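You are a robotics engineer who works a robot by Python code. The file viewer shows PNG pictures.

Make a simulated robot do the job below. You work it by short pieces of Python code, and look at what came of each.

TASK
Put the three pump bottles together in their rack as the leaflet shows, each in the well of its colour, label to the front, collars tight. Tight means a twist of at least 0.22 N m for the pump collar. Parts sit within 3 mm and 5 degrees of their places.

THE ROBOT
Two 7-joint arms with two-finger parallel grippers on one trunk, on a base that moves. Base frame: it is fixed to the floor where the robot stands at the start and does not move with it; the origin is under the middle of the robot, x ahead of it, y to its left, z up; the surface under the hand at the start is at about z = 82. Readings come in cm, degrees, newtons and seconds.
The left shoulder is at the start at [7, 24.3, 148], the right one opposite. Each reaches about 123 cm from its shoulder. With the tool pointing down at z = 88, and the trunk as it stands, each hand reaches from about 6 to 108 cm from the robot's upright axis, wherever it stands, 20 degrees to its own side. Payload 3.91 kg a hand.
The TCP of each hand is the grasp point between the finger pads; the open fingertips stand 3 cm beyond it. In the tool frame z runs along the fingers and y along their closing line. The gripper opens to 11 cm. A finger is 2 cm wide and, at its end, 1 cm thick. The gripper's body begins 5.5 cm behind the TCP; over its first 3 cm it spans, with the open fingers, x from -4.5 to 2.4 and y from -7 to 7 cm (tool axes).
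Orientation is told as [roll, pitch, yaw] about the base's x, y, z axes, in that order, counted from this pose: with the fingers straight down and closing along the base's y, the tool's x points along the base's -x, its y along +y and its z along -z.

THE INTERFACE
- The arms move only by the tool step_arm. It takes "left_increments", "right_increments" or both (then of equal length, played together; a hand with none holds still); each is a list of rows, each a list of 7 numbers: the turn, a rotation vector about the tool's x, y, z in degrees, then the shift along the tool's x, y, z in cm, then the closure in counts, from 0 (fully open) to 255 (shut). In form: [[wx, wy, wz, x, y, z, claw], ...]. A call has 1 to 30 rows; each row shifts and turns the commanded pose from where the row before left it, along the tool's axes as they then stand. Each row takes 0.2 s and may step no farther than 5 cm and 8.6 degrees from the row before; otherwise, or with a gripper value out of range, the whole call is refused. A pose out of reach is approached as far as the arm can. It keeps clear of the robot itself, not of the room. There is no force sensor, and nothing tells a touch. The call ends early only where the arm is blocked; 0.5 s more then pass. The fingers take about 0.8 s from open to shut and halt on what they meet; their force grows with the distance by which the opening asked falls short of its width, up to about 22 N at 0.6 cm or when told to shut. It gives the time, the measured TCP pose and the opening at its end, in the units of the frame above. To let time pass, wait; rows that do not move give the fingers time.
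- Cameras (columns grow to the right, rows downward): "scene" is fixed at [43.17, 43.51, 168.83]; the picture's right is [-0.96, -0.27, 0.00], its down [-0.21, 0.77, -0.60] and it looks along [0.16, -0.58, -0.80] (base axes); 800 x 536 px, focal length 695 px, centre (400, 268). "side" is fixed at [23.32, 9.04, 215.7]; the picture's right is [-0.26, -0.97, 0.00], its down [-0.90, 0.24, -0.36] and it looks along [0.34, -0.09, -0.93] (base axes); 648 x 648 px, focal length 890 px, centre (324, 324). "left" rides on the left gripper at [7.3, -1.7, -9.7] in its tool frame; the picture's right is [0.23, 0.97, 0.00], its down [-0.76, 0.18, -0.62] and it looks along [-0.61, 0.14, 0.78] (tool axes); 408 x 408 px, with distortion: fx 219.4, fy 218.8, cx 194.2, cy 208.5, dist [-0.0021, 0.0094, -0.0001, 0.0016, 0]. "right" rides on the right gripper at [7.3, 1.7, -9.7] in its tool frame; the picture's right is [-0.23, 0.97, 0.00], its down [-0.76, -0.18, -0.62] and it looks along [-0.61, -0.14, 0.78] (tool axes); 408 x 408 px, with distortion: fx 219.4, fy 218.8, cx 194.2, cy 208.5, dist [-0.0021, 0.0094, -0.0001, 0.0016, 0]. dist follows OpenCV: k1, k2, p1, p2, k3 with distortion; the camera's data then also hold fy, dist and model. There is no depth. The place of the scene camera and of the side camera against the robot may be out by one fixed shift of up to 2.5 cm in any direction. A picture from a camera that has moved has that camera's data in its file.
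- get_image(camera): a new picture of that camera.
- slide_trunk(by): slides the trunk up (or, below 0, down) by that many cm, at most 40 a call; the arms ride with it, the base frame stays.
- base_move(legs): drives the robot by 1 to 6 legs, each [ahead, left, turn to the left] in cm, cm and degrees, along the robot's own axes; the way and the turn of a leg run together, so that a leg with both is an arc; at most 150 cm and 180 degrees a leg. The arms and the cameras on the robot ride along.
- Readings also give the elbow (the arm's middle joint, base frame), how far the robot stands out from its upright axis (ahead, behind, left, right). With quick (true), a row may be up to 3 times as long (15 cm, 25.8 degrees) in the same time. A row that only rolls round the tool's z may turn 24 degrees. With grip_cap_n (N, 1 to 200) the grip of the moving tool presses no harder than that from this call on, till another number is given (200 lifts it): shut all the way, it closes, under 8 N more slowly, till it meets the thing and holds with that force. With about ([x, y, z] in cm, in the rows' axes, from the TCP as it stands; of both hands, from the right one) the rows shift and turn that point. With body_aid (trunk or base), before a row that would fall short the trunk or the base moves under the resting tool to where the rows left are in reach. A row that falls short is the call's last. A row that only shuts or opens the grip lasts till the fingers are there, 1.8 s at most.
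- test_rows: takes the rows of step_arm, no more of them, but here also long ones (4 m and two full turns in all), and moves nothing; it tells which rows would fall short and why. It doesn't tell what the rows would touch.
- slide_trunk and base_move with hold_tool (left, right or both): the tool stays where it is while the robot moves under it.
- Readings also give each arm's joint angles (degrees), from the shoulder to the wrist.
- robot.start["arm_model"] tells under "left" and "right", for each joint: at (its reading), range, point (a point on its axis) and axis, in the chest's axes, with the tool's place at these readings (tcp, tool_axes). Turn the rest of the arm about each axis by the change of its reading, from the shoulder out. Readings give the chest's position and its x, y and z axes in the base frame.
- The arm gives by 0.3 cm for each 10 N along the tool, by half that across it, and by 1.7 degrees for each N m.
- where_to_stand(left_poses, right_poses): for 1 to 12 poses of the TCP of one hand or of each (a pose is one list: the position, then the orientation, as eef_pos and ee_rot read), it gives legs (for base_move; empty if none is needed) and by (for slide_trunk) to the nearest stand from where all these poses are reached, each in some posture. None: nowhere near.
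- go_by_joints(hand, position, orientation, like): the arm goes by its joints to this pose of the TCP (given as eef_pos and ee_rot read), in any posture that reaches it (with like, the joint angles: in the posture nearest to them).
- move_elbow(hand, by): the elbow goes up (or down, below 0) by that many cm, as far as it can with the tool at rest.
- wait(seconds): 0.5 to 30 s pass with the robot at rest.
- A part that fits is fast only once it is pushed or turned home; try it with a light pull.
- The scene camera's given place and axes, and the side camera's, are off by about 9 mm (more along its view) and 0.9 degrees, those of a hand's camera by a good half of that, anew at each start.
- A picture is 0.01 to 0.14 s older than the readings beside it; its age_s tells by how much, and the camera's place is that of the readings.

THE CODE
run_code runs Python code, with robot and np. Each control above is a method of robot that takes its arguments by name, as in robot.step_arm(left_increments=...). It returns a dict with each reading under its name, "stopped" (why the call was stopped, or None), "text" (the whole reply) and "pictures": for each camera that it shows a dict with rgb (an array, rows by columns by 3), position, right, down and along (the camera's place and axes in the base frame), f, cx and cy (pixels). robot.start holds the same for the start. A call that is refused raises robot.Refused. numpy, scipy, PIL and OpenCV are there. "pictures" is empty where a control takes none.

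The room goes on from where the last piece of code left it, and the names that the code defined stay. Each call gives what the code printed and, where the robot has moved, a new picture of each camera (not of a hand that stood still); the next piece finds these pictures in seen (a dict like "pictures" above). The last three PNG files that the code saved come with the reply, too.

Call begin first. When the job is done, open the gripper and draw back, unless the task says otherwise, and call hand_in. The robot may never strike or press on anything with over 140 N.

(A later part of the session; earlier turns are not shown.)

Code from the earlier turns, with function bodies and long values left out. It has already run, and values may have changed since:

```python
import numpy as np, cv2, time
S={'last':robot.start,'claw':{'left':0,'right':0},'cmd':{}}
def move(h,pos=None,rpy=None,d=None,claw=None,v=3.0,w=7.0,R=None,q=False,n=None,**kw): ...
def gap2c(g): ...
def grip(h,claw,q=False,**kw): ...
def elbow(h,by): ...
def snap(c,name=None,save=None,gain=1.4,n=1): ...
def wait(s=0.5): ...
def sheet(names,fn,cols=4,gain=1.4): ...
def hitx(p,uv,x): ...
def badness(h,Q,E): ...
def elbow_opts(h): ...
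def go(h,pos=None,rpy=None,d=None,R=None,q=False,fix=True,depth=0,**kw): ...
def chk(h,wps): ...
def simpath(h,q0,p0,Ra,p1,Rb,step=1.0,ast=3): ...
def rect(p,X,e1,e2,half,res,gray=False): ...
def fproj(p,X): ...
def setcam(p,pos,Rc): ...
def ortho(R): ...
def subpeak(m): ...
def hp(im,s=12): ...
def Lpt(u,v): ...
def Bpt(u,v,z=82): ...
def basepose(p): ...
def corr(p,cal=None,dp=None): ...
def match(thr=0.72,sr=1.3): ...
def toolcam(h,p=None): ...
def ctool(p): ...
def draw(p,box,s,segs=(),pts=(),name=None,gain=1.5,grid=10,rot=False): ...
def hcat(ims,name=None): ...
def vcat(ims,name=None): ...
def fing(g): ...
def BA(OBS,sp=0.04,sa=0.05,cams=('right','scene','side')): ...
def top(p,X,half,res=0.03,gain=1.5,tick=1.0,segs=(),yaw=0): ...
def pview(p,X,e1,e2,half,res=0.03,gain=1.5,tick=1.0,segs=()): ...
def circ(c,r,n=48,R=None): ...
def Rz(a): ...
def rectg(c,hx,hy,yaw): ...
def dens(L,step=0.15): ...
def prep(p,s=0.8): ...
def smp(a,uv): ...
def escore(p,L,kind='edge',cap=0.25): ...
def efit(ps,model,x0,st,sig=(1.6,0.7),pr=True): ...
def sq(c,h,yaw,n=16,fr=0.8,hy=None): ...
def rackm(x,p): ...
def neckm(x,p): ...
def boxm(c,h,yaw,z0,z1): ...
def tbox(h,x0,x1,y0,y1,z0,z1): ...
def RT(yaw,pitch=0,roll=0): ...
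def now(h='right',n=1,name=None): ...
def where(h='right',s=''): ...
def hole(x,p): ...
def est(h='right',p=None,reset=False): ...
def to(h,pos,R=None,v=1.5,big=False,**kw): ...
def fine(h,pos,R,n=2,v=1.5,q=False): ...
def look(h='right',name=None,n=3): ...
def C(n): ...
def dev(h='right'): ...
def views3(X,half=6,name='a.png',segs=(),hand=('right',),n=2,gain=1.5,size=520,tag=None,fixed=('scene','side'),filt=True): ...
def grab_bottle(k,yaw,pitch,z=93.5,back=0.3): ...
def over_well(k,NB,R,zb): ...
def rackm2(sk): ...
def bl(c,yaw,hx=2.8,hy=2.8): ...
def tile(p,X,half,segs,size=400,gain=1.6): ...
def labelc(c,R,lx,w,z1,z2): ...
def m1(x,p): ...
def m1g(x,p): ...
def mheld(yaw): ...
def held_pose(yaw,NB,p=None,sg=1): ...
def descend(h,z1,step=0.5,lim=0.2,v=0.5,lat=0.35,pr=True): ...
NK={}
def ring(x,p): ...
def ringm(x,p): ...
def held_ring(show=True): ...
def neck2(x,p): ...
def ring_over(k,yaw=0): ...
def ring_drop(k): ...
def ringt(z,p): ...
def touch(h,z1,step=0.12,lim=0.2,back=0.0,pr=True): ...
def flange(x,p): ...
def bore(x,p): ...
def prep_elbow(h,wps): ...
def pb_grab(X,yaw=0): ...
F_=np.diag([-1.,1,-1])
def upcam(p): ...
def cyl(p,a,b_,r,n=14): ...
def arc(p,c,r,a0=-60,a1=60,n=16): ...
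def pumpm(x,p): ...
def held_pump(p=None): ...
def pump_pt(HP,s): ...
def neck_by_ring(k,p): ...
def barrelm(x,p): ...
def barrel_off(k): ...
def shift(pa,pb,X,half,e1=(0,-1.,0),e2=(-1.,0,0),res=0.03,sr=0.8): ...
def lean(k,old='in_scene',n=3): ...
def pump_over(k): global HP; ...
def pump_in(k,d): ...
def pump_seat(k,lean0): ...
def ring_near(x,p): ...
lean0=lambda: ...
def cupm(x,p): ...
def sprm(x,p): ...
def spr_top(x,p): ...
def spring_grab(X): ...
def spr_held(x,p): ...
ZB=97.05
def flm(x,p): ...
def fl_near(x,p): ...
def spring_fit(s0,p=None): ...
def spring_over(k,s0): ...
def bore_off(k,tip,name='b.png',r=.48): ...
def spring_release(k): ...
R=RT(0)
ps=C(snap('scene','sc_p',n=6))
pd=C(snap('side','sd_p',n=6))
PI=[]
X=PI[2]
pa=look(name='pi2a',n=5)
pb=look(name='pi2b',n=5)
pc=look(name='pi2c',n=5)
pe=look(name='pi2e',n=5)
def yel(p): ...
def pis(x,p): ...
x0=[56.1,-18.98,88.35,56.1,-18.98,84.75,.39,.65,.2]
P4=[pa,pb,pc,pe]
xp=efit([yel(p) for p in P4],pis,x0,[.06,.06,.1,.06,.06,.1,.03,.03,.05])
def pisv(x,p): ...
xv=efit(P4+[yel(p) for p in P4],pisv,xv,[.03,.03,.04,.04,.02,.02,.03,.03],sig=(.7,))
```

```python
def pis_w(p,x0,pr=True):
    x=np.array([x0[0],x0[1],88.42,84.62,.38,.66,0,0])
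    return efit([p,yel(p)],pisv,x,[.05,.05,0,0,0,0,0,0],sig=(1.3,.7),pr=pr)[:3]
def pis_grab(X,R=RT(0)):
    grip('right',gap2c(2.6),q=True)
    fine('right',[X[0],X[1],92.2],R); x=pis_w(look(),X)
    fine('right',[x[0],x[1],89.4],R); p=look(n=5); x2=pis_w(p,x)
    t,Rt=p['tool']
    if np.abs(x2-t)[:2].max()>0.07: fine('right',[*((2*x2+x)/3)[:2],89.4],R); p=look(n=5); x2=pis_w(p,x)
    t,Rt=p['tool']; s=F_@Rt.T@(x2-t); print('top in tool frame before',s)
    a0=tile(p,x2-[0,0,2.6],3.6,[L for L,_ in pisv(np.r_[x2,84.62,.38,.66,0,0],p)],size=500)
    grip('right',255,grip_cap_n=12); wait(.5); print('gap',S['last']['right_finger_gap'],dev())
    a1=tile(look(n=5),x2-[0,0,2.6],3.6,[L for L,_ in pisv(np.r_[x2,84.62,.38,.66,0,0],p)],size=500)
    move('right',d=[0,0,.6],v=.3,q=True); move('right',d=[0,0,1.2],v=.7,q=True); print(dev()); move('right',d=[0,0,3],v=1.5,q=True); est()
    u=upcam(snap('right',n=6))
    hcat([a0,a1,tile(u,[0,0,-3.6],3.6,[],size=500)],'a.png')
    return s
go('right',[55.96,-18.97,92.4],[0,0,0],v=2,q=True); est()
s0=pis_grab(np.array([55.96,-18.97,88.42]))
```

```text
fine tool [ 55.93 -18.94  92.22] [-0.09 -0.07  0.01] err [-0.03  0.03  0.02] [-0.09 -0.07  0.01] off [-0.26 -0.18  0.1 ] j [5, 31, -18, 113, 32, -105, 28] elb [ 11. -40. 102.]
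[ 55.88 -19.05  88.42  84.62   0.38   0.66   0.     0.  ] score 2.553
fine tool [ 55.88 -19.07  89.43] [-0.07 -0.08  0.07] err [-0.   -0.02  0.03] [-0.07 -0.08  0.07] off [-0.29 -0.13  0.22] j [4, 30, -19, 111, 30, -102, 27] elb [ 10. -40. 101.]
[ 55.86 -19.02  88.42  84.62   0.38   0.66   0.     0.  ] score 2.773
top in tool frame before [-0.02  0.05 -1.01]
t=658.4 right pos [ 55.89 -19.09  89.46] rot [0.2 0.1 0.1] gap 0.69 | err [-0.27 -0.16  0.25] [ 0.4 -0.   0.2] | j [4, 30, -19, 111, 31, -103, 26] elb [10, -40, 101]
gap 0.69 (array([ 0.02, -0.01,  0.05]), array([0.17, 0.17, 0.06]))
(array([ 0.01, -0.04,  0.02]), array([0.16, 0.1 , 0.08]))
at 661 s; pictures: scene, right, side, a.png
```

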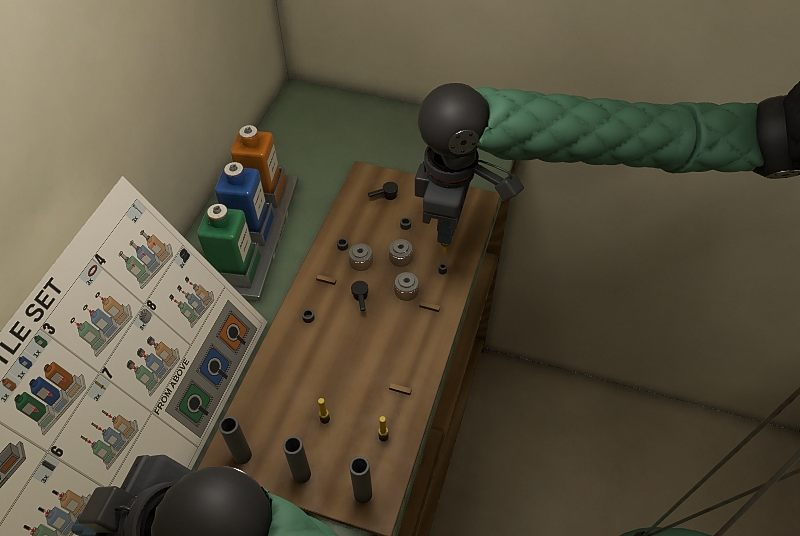

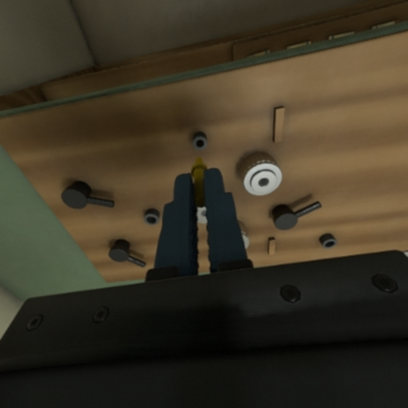

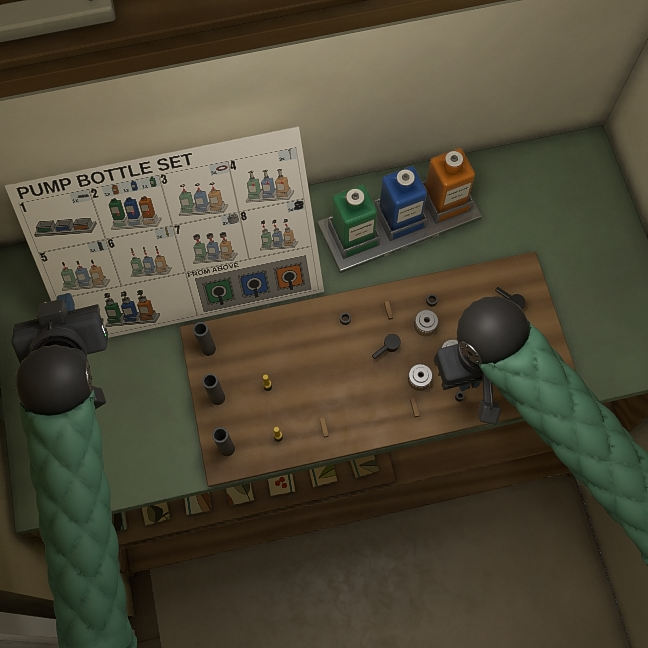

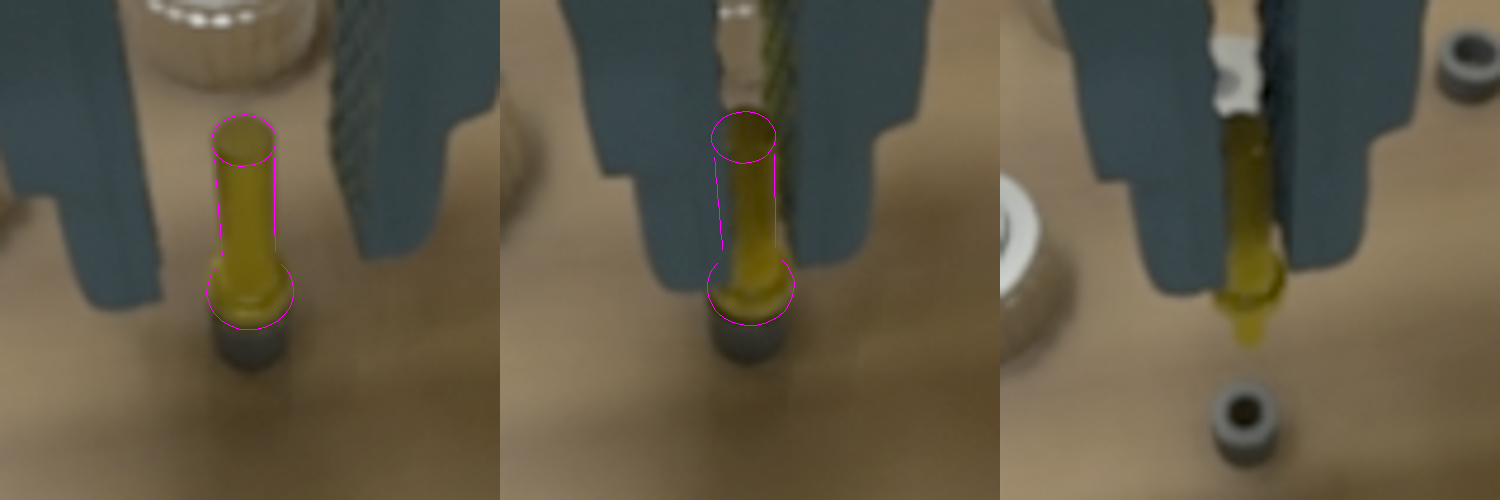

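```python
go('right',[66,-21,97],R=R,v=2.5,q=True)
go('right',[74,-25,102],R=R,v=2.5); est()
p=look(n=8); u=upcam(p); q=C(snap('scene',n=8)); t,Rt=p['tool']
def pis_h(x,p):
    "top(x,y,z), tip(x,y), length, pin radius"
    a=np.array(x[:3]); b=np.array([x[3],x[4],x[2]-x[5]]); f=lambda s:a+(b-a)*s/x[5]
    return [(arc(p,b,x[6],-85,85,10),'edge'),(arc(p,f(3.8),.66,-85,85,16),'edge')]+[(L,'edge') for L in cyl(p,f(x[5]-.6),b,x[6],6)]
x0=[s0[0],0,s0[2],s0[0],0,5.35,.28]
xh=efit([u,yel(u)],pis_h,x0,[0,0,0,.03,.03,.06,.02],sig=(1.2,.7))
W=lambda L:t+np.array(L)@F_@Rt.T
hcat([tile(u,[0,0,-4.6],2.6,[L for L,k_ in pis_h(xh,u)],size=520),tile(u,[0,0,-4.6],2.6,[],size=520),tile(q,t-[0,0,4.6],2.6,[W([xh[:3],[xh[3],xh[4],xh[2]-xh[5]]])],size=520)],'a.png')
print(F_)
```

```text
t=664.9 right pos [ 73.63 -25.03 102.15] rot [0.3 0.  0.1] gap 0.69 | err [-0.37 -0.03  0.15] [0.3 0.  0.1] | j [29, 37, -27, 96, 45, -105, 26] elb [28, -44, 111]
[-0.02  0.   -1.01  0.42 -0.05  6.22  0.22] score 2.774
[[-1.  0.  0.]
 [ 0.  1.  0.]
 [ 0.  0. -1.]]
at 665 s; pictures: scene, right, side, a.png
```

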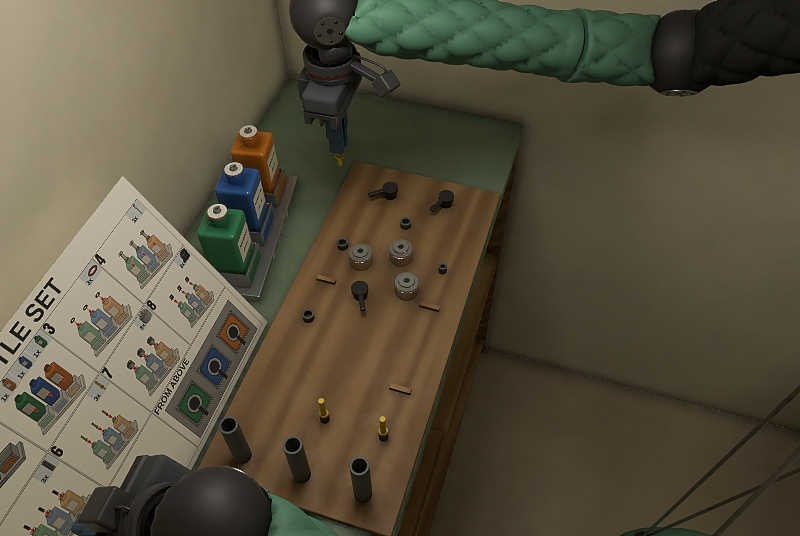

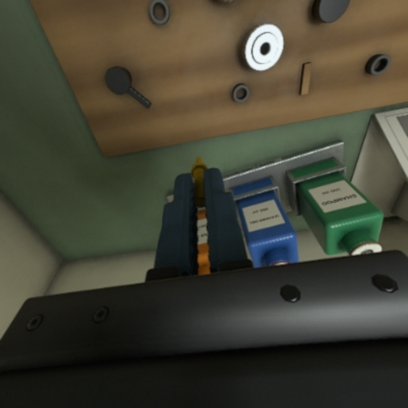

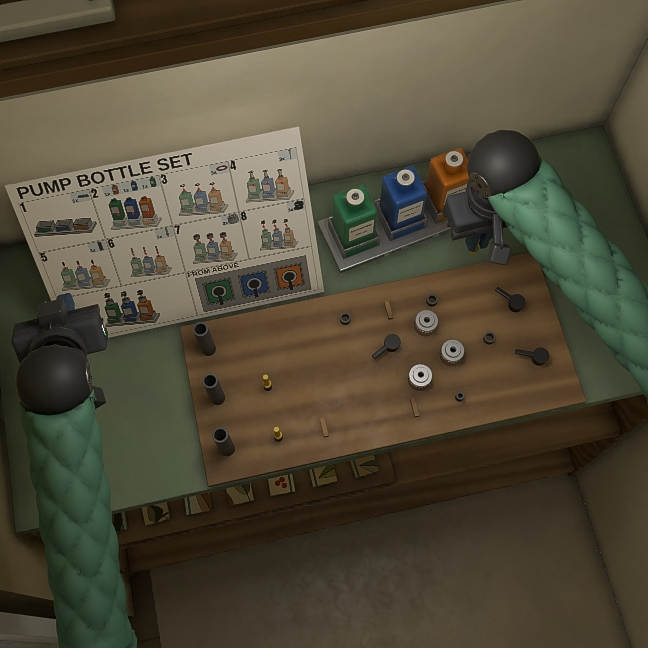

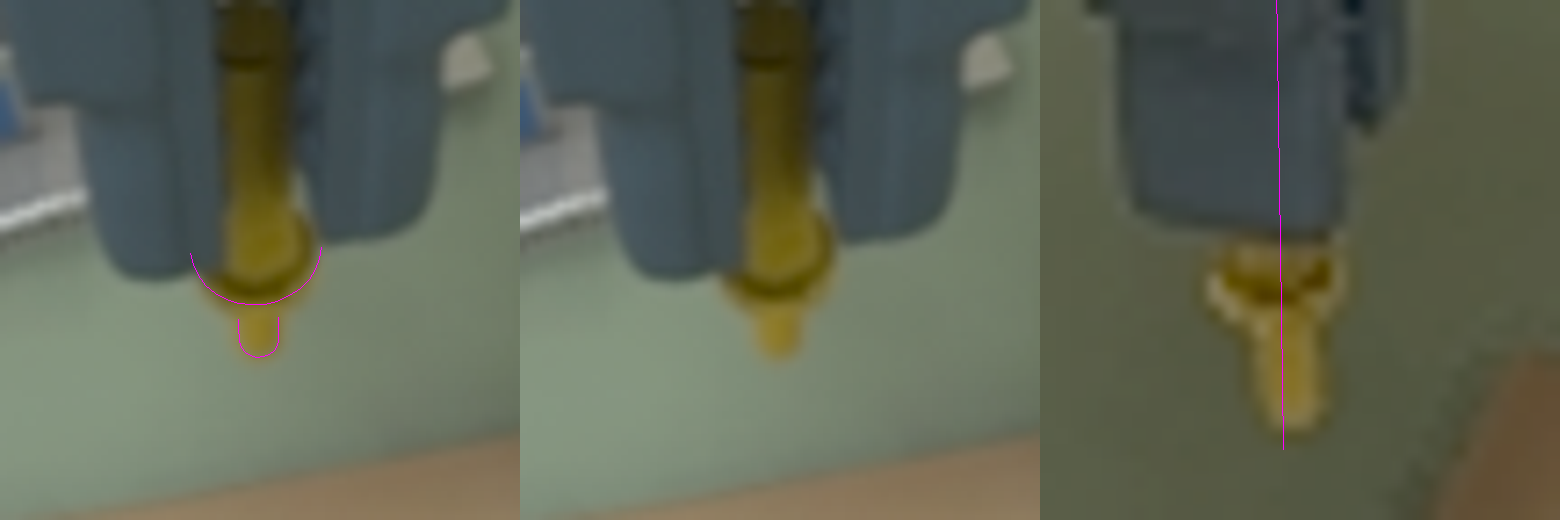

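```python
k='orange'; n=np.r_[NK[k][:2],ZB]; ZS=97.5
tip=F_@np.array([0.03,-0.04,-6.38])
go('right',[n[0]-8,n[1],107],R=R,v=2.5,q=True); est()
to('right',np.r_[n[:2],ZS+2.2]-R@tip,R,v=2,big=True); fine('right',np.r_[n[:2],ZS+1.8]-R@tip,R)
p=look(n=8); x=efit([p],fl_near,n,[.06,.06,0]); print(x-n)
def spr_in(x,p): return [(circ(x[:3],.41,24),'ridge'),(arc(p,x[:3],.31,-110,110),'edge')]
xs=efit([p],spr_in,[x[0],x[1],ZS],[.04,.04,0],sig=(1.0,.7)); print(xs-x)
q=C(snap('scene',n=8))
hcat([top(p,xs,1.6,0.006,tick=0,segs=[circ(xs,.41),circ(x,.53)]),top(p,xs,1.6,0.006,tick=0),tile(q,xs+[0,0,1],2.6,[],size=533)],'a.png')
```

```text
fine tool [ 89.32 -26.97 105.66] [0.06 0.13 0.13] err [-0.    0.03 -0.02] [0.06 0.13 0.13] off [-0.24 -0.21  0.32] j [46, 29, -31, 71, 42, -103, 16] elb [ 40. -38. 117.]
[ 89.42 -27.06  97.05] score 1.579
[ 0.07 -0.02  0.  ]
[ 89.5  -26.98  97.5 ] score 1.148
[0.08 0.08 0.45]
at 669 s; pictures: scene, right, side, a.png
```

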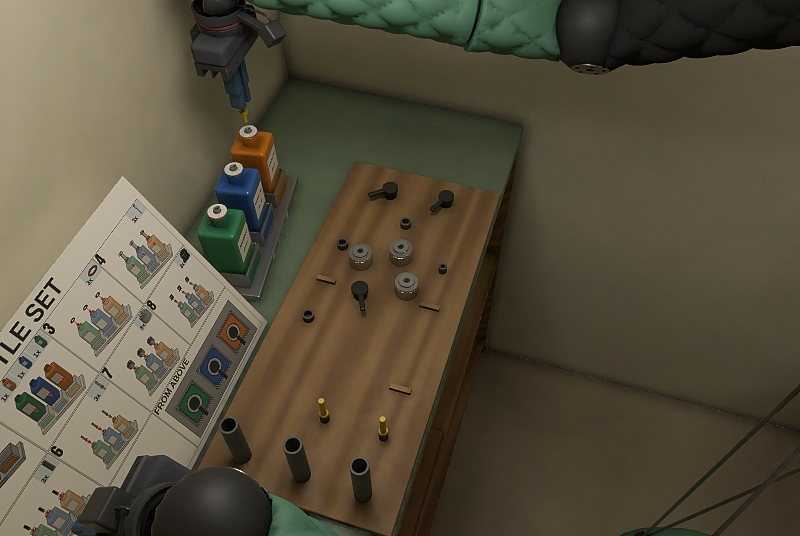

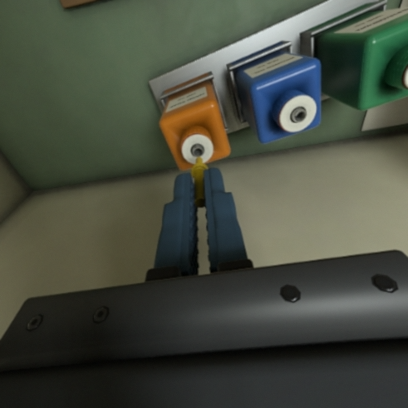

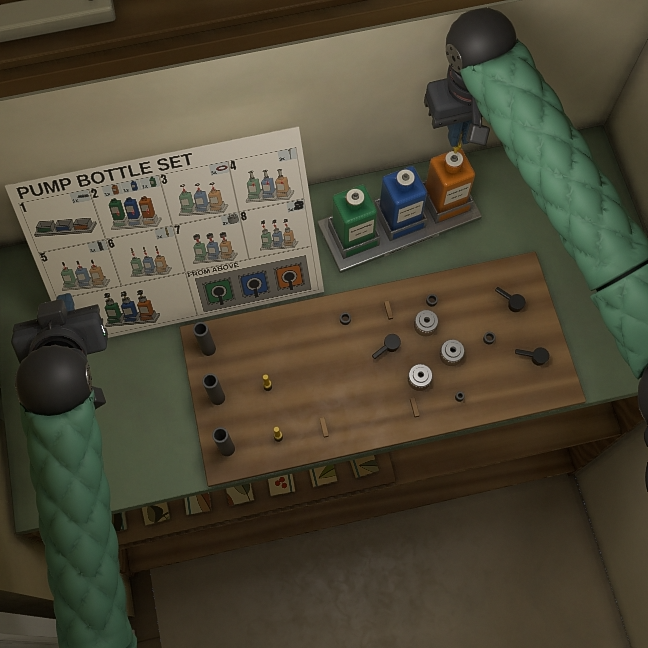

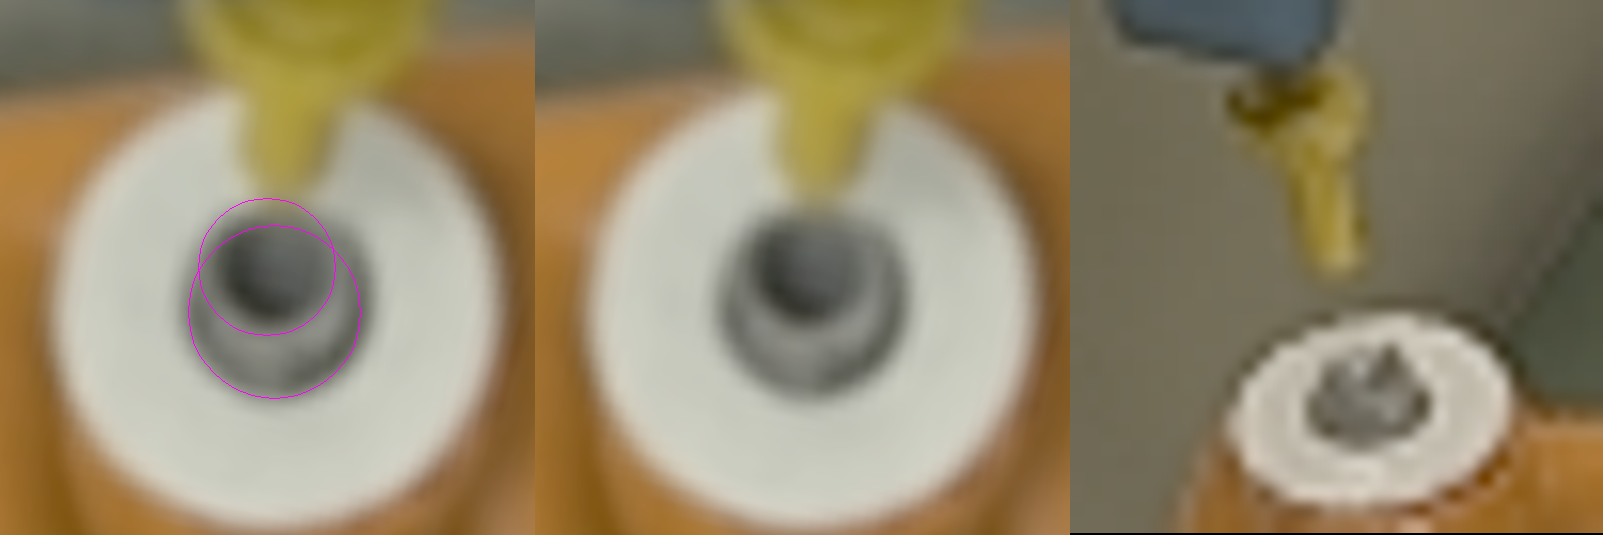

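```python
so=0.5*(xs-x); so[2]=0
def pin_off(k,tip,so,r=.25):
    p=look(n=6); t,Rt=p['tool']; c=t+Rt@tip; x2=efit([p],fl_near,np.r_[c[:2],ZB],[.06,.06,0],pr=False)+so; x2[2]=ZS; d=x2-c; print('spring',x2,'spring-tip',d)
    q=C(snap('scene',n=6))
    return d,hcat([top(p,x2,1.5,0.0075,tick=0,segs=[arc(p,c,r,-90,90)]),tile(q,x2+[0,0,.6],2.2,[],size=400)])
fine('right',np.r_[(x+so)[:2],ZS+0.45]-R@tip,R)
d,img=pin_off(k,tip,so); ims=[img]
move('right',d=[d[0],d[1],-0.3],q=True); est()
d,img=pin_off(k,tip,so); ims.append(img)
hcat(ims,'b.png')
```

```text
fine tool [ 89.41 -26.93 104.3 ] [-0.17 -0.2  -0.23] err [-0.02  0.05 -0.03] [-0.17 -0.2  -0.23] off [-0.28 -0.12  0.27] j [46, 29, -31, 71, 42, -102, 16] elb [ 40. -37. 116.]
spring [ 89.41 -26.98  97.5 ] spring-tip [-0.05  0.01 -0.42]
spring [ 89.39 -26.93  97.5 ] spring-tip [-0.04  0.07 -0.11]
at 670 s; pictures: scene, right, side, b.png
```

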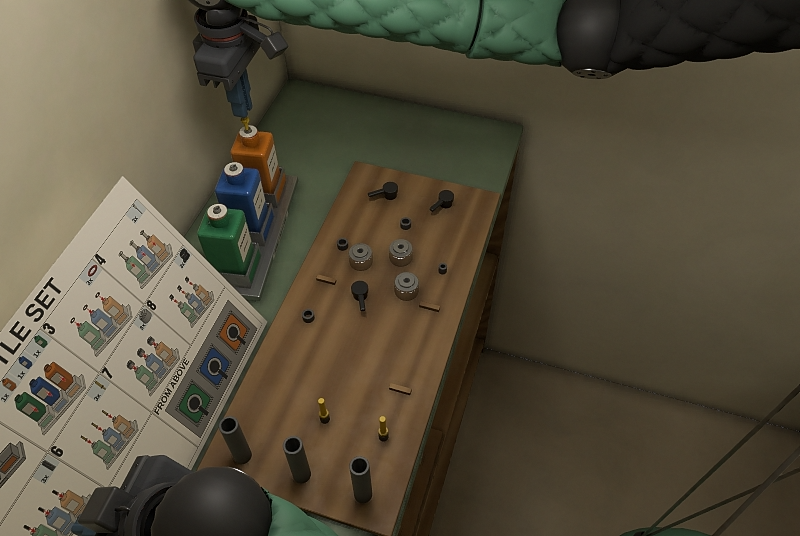

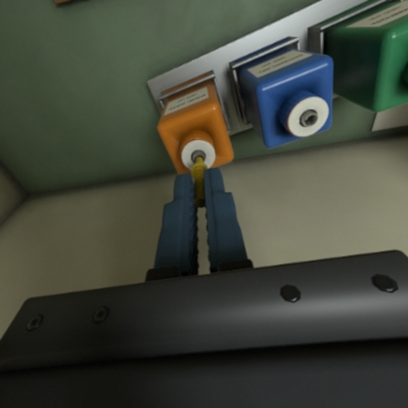

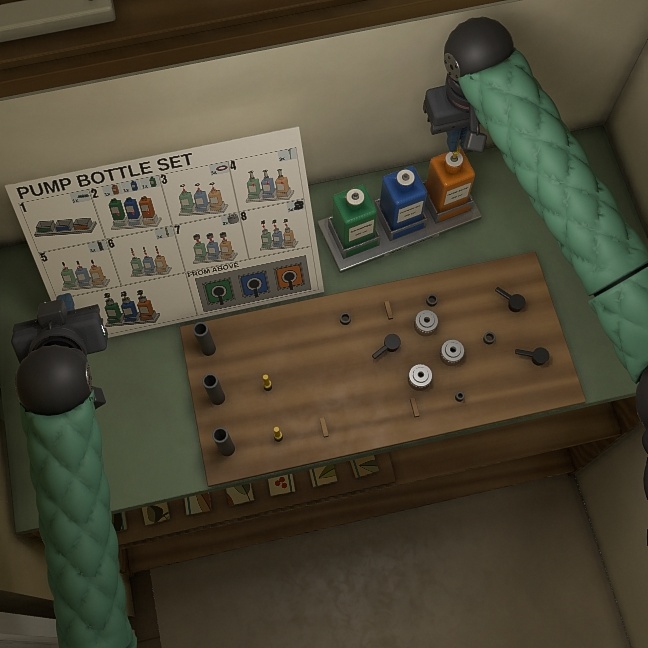

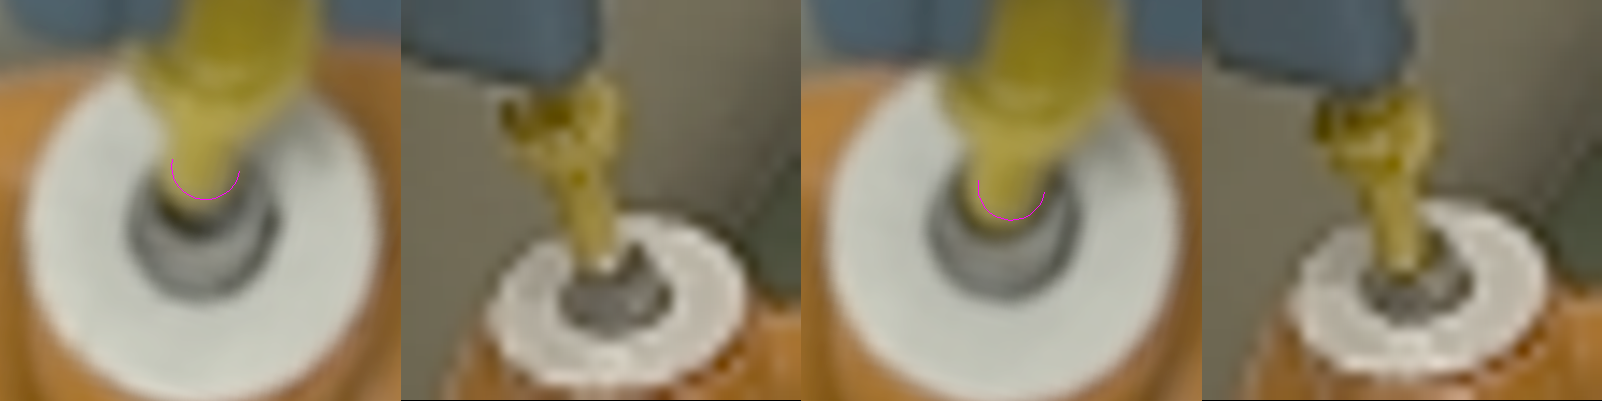

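```python
z=touch('right',103.2,step=0.15,lim=0.22)
d,img=pin_off(k,tip,so); ims=[img]
if z is None:
    z=touch('right',102.65,step=0.15,lim=0.22)
    d,img=pin_off(k,tip,so); ims.append(img)
hcat(ims,'b.png')
```

```text
no stall [103.79 103.62 103.56 103.43 103.27 103.05]
spring [ 89.34 -27.01  97.5 ] spring-tip [-0.12  0.01  0.81]
  no stall [102.93 102.66 102.67]
spring [ 89.38 -27.03  97.5 ] spring-tip [-0.1  -0.02  1.24]
at 675 s; pictures: scene, right, side, b.png
```

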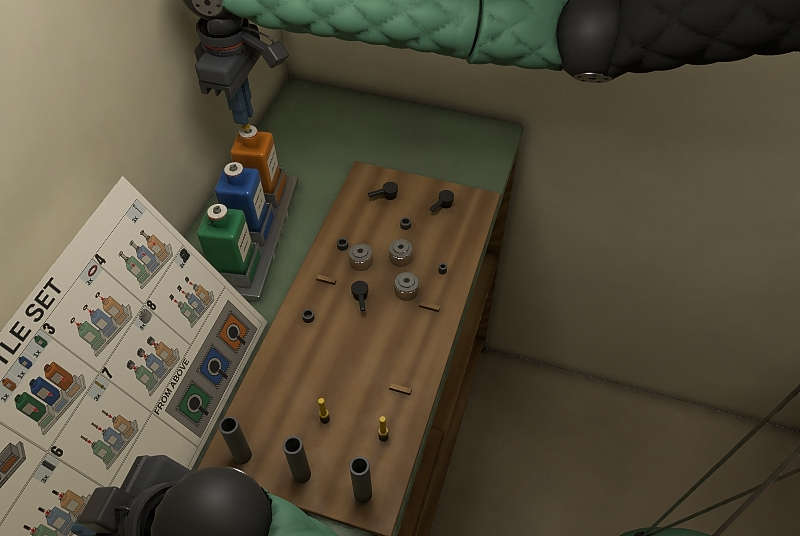

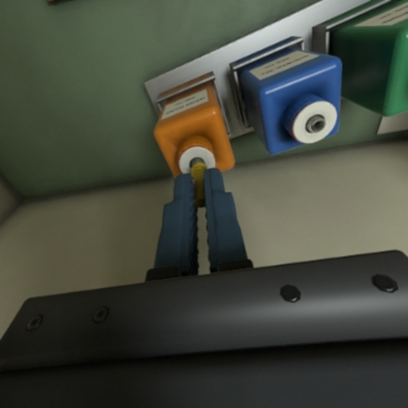

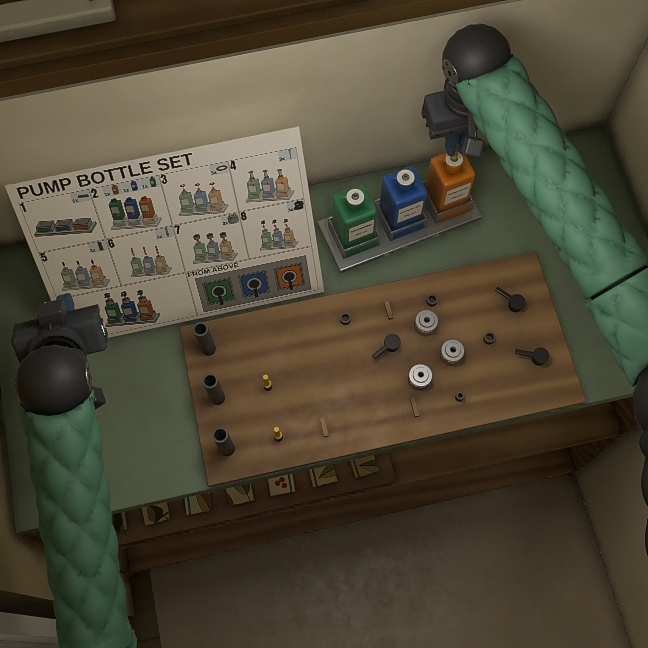

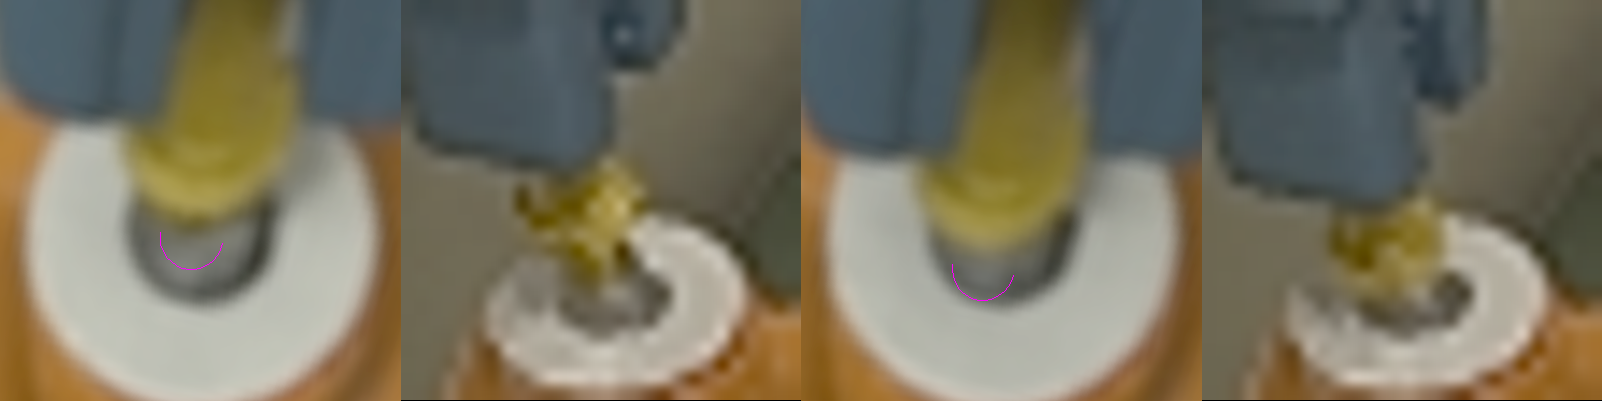

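```python
def pis_release(k):
    grip('right',gap2c(1.3),q=True); grip('right',gap2c(2.6),q=True); wait(.5); n=np.r_[NK[k][:2],ZB]; a=tile(look(n=4),n+[0,0,2],3.4,[],size=450)
    move('right',d=[0,0,1.5],v=.5,q=True); move('right',d=[0,0,2.0],v=1.5,q=True)
    est(reset=True); p=look('right','pis_'+k,n=5); go('right',[n[0]-9,n[1],107],[0,0,0],q=True); est(); p2=look('right','pis2_'+k,n=5); q=C(snap('scene',n=5))
    hcat([a]+[tile(x,n+[0,0,2],3.4,[],size=450) for x in(p,p2,q)],'a.png')
move('right',d=[-0.06,0,-0.15],v=.5,q=True); print(dev())
pis_release(k)
```

```text
(array([-0.1 ,  0.05,  0.02]), array([-0.05, -0.03, -0.07]))
at 681 s; pictures: scene, right, side, a.png
```

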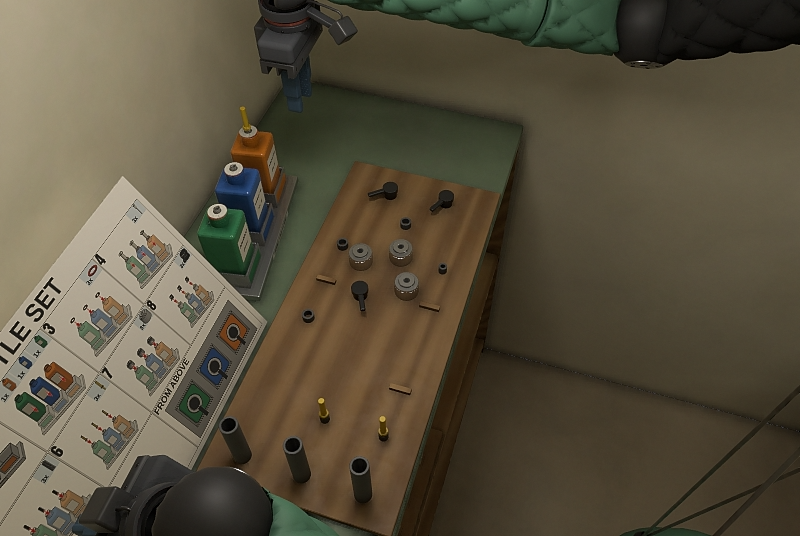

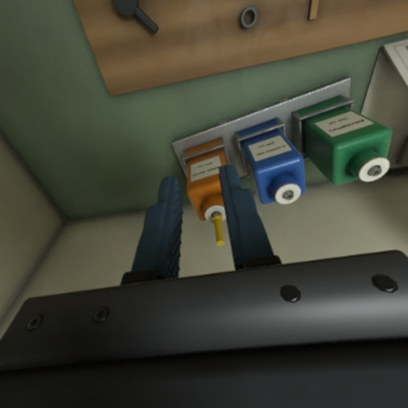

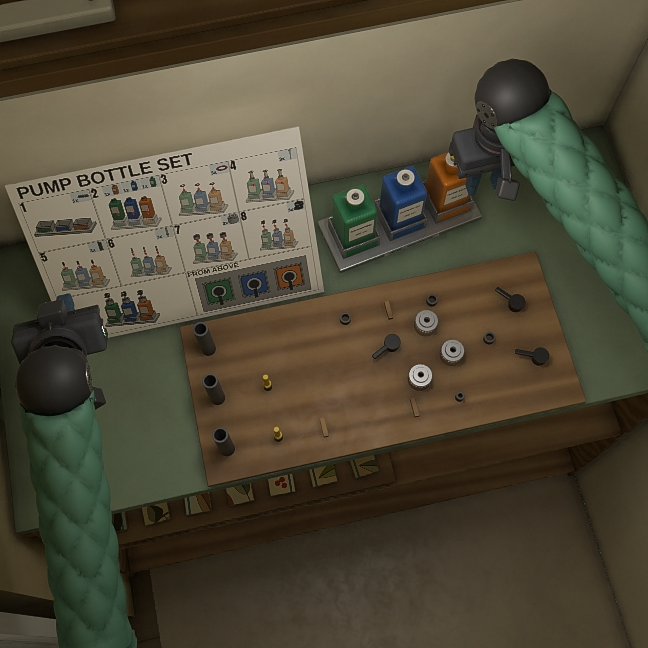

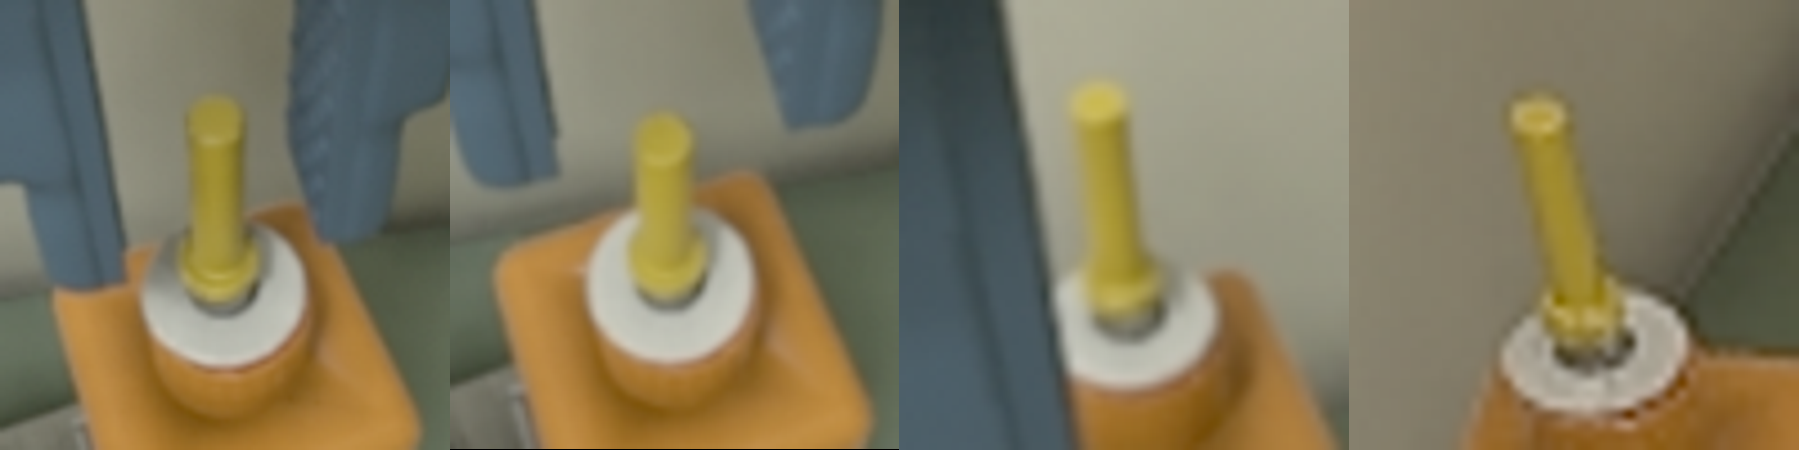

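```python
X=PI[0]+[-.2,-.05,0]
go('right',[70,-10,98],[0,0,0],v=3,q=True)
go('right',[68,5,94.5],[0,0,0],v=3,q=True)
go('right',[X[0],X[1],92.4],[0,0,0],v=2); est(); p=look(n=4); x=pis_w(p,X)
hcat([tile(p,x-[0,0,2.6],3.6,[L for L,_ in pisv(np.r_[x,84.62,.38,.66,0,0],p)],size=500)],'a.png')
```

```text
t=686.0 right pos [64.77  9.11 92.87] rot [ 0.1 -0.2  0.1] gap 2.6 | err [-0.44 -0.15  0.47] [ 0.1 -0.2  0.1] | j [27, 16, -45, 98, 30, -105, 47] elb [29, -26, 102]
[65.3   9.44 88.42 84.62  0.38  0.66  0.    0.  ] score 2.274
at 686 s; pictures: scene, right, side, a.png
```

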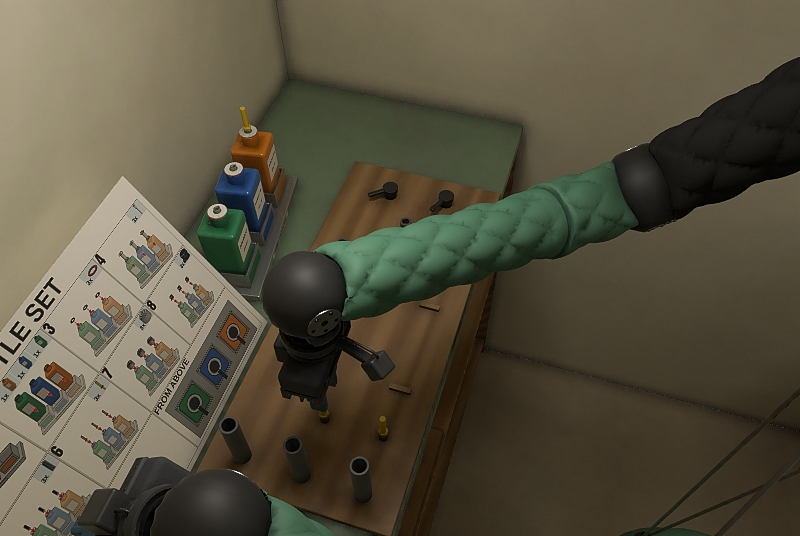

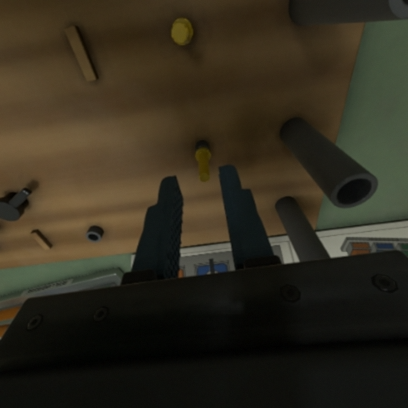

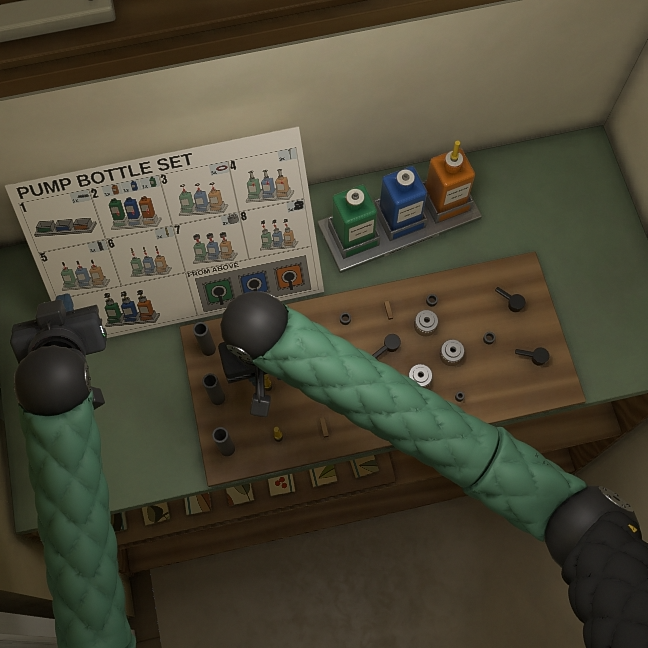

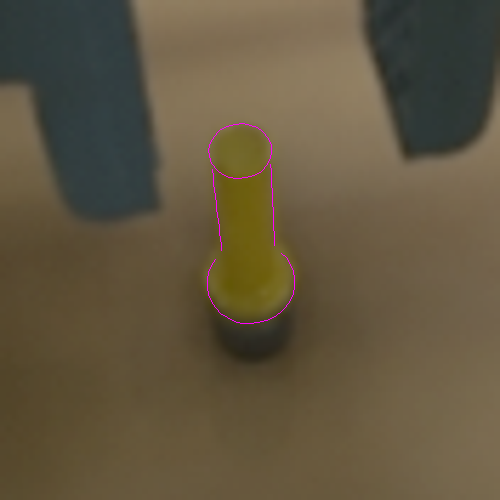

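```python
s0=pis_grab(x)
def pis_tip(s0,name='b.png'):
    p=look(n=8); u=upcam(p); q=C(snap('scene',n=8)); t,Rt=p['tool']
    m=lambda x,p:[c for i,c in enumerate(pis_h(x,p)) if i!=1]
    xh=efit([u,yel(u)],m,[s0[0],0,s0[2],s0[0]+.03,0,5.37,.24],[0,0,0,.03,.03,0,0],sig=(1.2,.7))
    W=lambda L:t+np.array(L)@F_@Rt.T
    hcat([tile(u,[0,0,-4.6],2.6,[L for L,k_ in pis_h(xh,u)],size=520),tile(u,[0,0,-4.6],2.6,[],size=520),tile(q,t-[0,0,4.6],2.6,[W([xh[:3],[xh[3],xh[4],xh[2]-xh[5]]])],size=520)],name)
    return F_@np.array([xh[3],xh[4],xh[2]-xh[5]])
go('right',[68,-6,98],R=R,v=2.5,q=True)
go('right',[73,-19,102],R=R,v=2.5); est()
tip=pis_tip(s0); print(F_@tip)
```

```text
fine tool [65.31  9.44 92.22] [-0.02  0.2   0.08] err [0.   0.   0.02] [-0.02  0.2   0.08] off [-0.37 -0.11  0.51] j [27, 16, -45, 97, 30, -105, 47] elb [ 30. -25. 102.]
[65.4   9.48 88.42 84.62  0.38  0.66  0.    0.  ] score 2.143
fine tool [65.45  9.53 89.4 ] [-0.   -0.02 -0.27] err [0.05 0.05 0.  ] [-0.   -0.02 -0.27] off [-0.36 -0.13  0.47] j [27, 16, -46, 94, 30, -101, 47] elb [ 29. -25. 102.]
[65.26  9.4  88.42 84.62  0.38  0.66  0.    0.  ] score 2.396
fine tool [65.33  9.4  89.44] [0.01 0.12 0.06] err [ 0.03 -0.03  0.04] [0.01 0.12 0.06] off [-0.25 -0.16  0.52] j [27, 16, -46, 95, 30, -102, 47] elb [ 29. -26. 102.]
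[65.31  9.44 88.42 84.62  0.38  0.66  0.    0.  ] score 2.444
top in tool frame before [-0.02  0.04 -1.02]
t=690.7 right pos [65.35  9.31 89.39] rot [0.1 0.1 0.2] gap 0.67 | err [-0.23 -0.25  0.47] [ 0.4 -0.1  0.3] | j [26, 16, -46, 95, 30, -101, 47] elb [29, -26, 102]
gap 0.67 (array([-0.07, -0.03, -0.05]), array([ 0.09, -0.05,  0.06]))
(array([0.02, 0.05, 0.01]), array([-0.04, -0.09, -0.05]))
t=697.9 right pos [ 72.83 -19.2  102.35] rot [0.1 0.1 0.2] gap 0.67 | err [-0.17 -0.2   0.35] [0.1 0.1 0.2] | j [32, 36, -34, 99, 47, -105, 33] elb [30, -44, 112]
[-0.02  0.   -1.02  0.04  0.01  5.37  0.24] score 2.06
[ 0.04  0.01 -6.39]
at 698 s; pictures: scene, right, side, a.png, b.png
```

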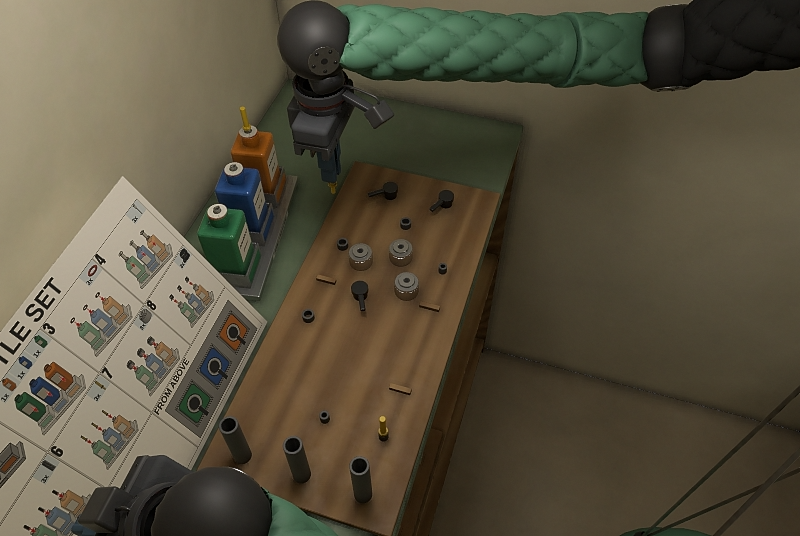

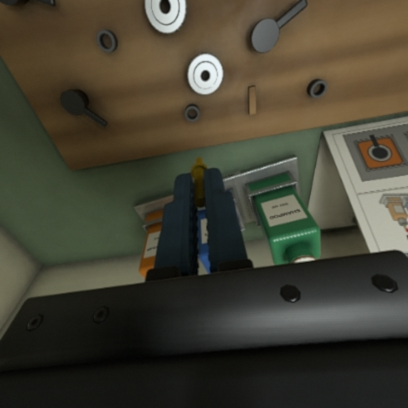

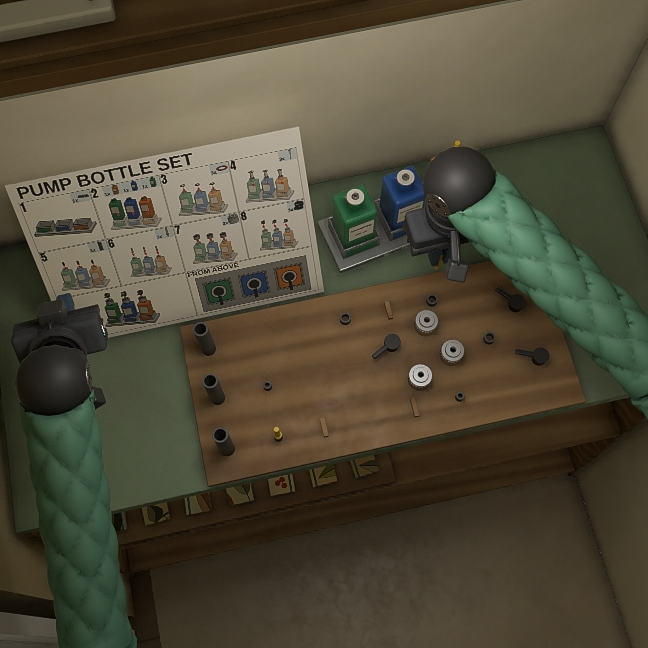

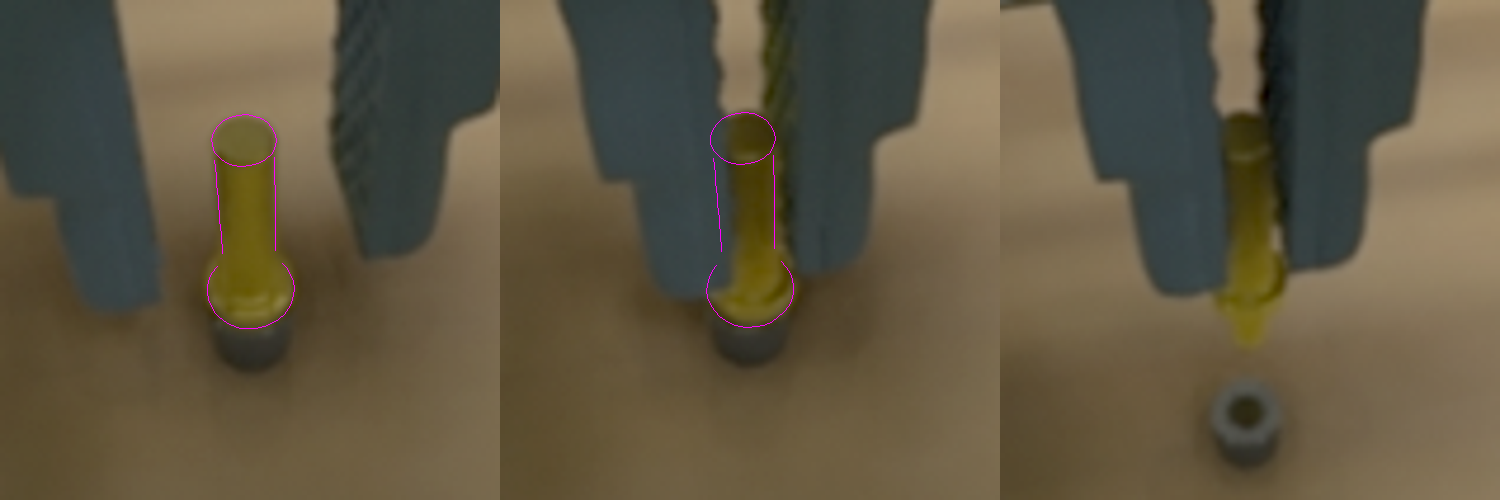

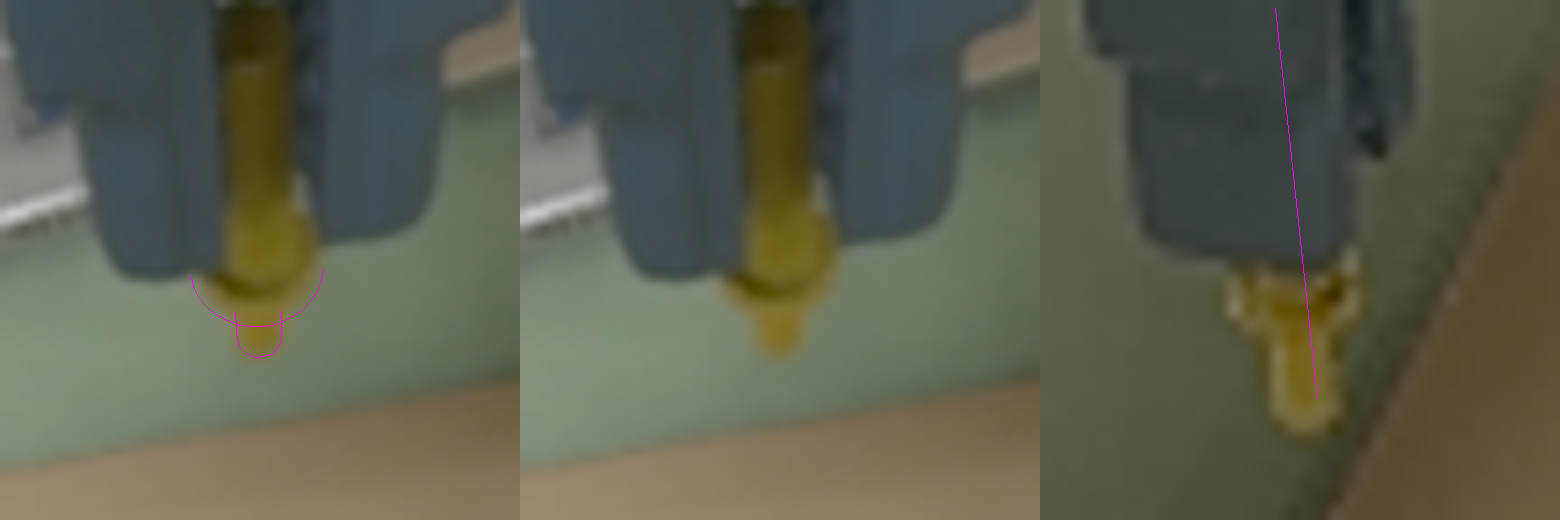

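```python
def pis_over(k,tip):
    n=np.r_[NK[k][:2],ZB]
    go('right',[n[0]-8,n[1],107],R=R,v=2.5,q=True); est()
    to('right',np.r_[n[:2],ZS+2.2]-R@tip,R,v=2,big=True); fine('right',np.r_[n[:2],ZS+1.8]-R@tip,R)
    p=look(n=8); x=efit([p],fl_near,n,[.06,.06,0]); print(x-n)
    xs=efit([p],spr_in,[x[0],x[1],ZS],[.04,.04,0],sig=(1.0,.7)); print(xs-x)
    a=top(p,xs,1.5,0.0075,tick=0,segs=[circ(xs,.41),circ(x,.53)])
    so=np.clip(0.5*(xs-x),-.05,.05); so[2]=0
    fine('right',np.r_[(x+so)[:2],ZS+0.5]-R@tip,R)
    d,img=pin_off(k,tip,so); ims=[a]
    move('right',d=[d[0],d[1],-0.3],q=True); est()
    d,img=pin_off(k,tip,so); ims.append(img)
    hcat(ims,'b.png'); return d,so
k='blue'; tip=F_@np.array([0.03,0.01,-6.39])
d,so=pis_over(k,tip)
```

```text
fine tool [ 88.2  -18.89 105.72] [-0.06 -0.1   0.07] err [-0.02 -0.01  0.03] [-0.06 -0.1   0.07] off [-0.3  -0.14  0.39] j [47, 28, -38, 76, 45, -102, 24] elb [ 41. -37. 117.]
[ 88.18 -18.84  97.05] score 1.524
[-0.07  0.03  0.  ]
[ 88.28 -18.84  97.5 ] score 1.065
[0.1  0.   0.45]
fine tool [ 88.18 -18.83 104.37] [-0.07 -0.1   0.03] err [-0.02  0.02 -0.02] [-0.07 -0.1   0.03] off [-0.32 -0.12  0.37] j [46, 28, -38, 75, 45, -101, 24] elb [ 41. -36. 116.]
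spring [ 88.24 -18.86  97.5 ] spring-tip [ 0.01 -0.03 -0.48]
spring [ 88.26 -18.83  97.5 ] spring-tip [ 0.05  0.03 -0.19]
at 703 s; pictures: scene, right, side, b.png
```

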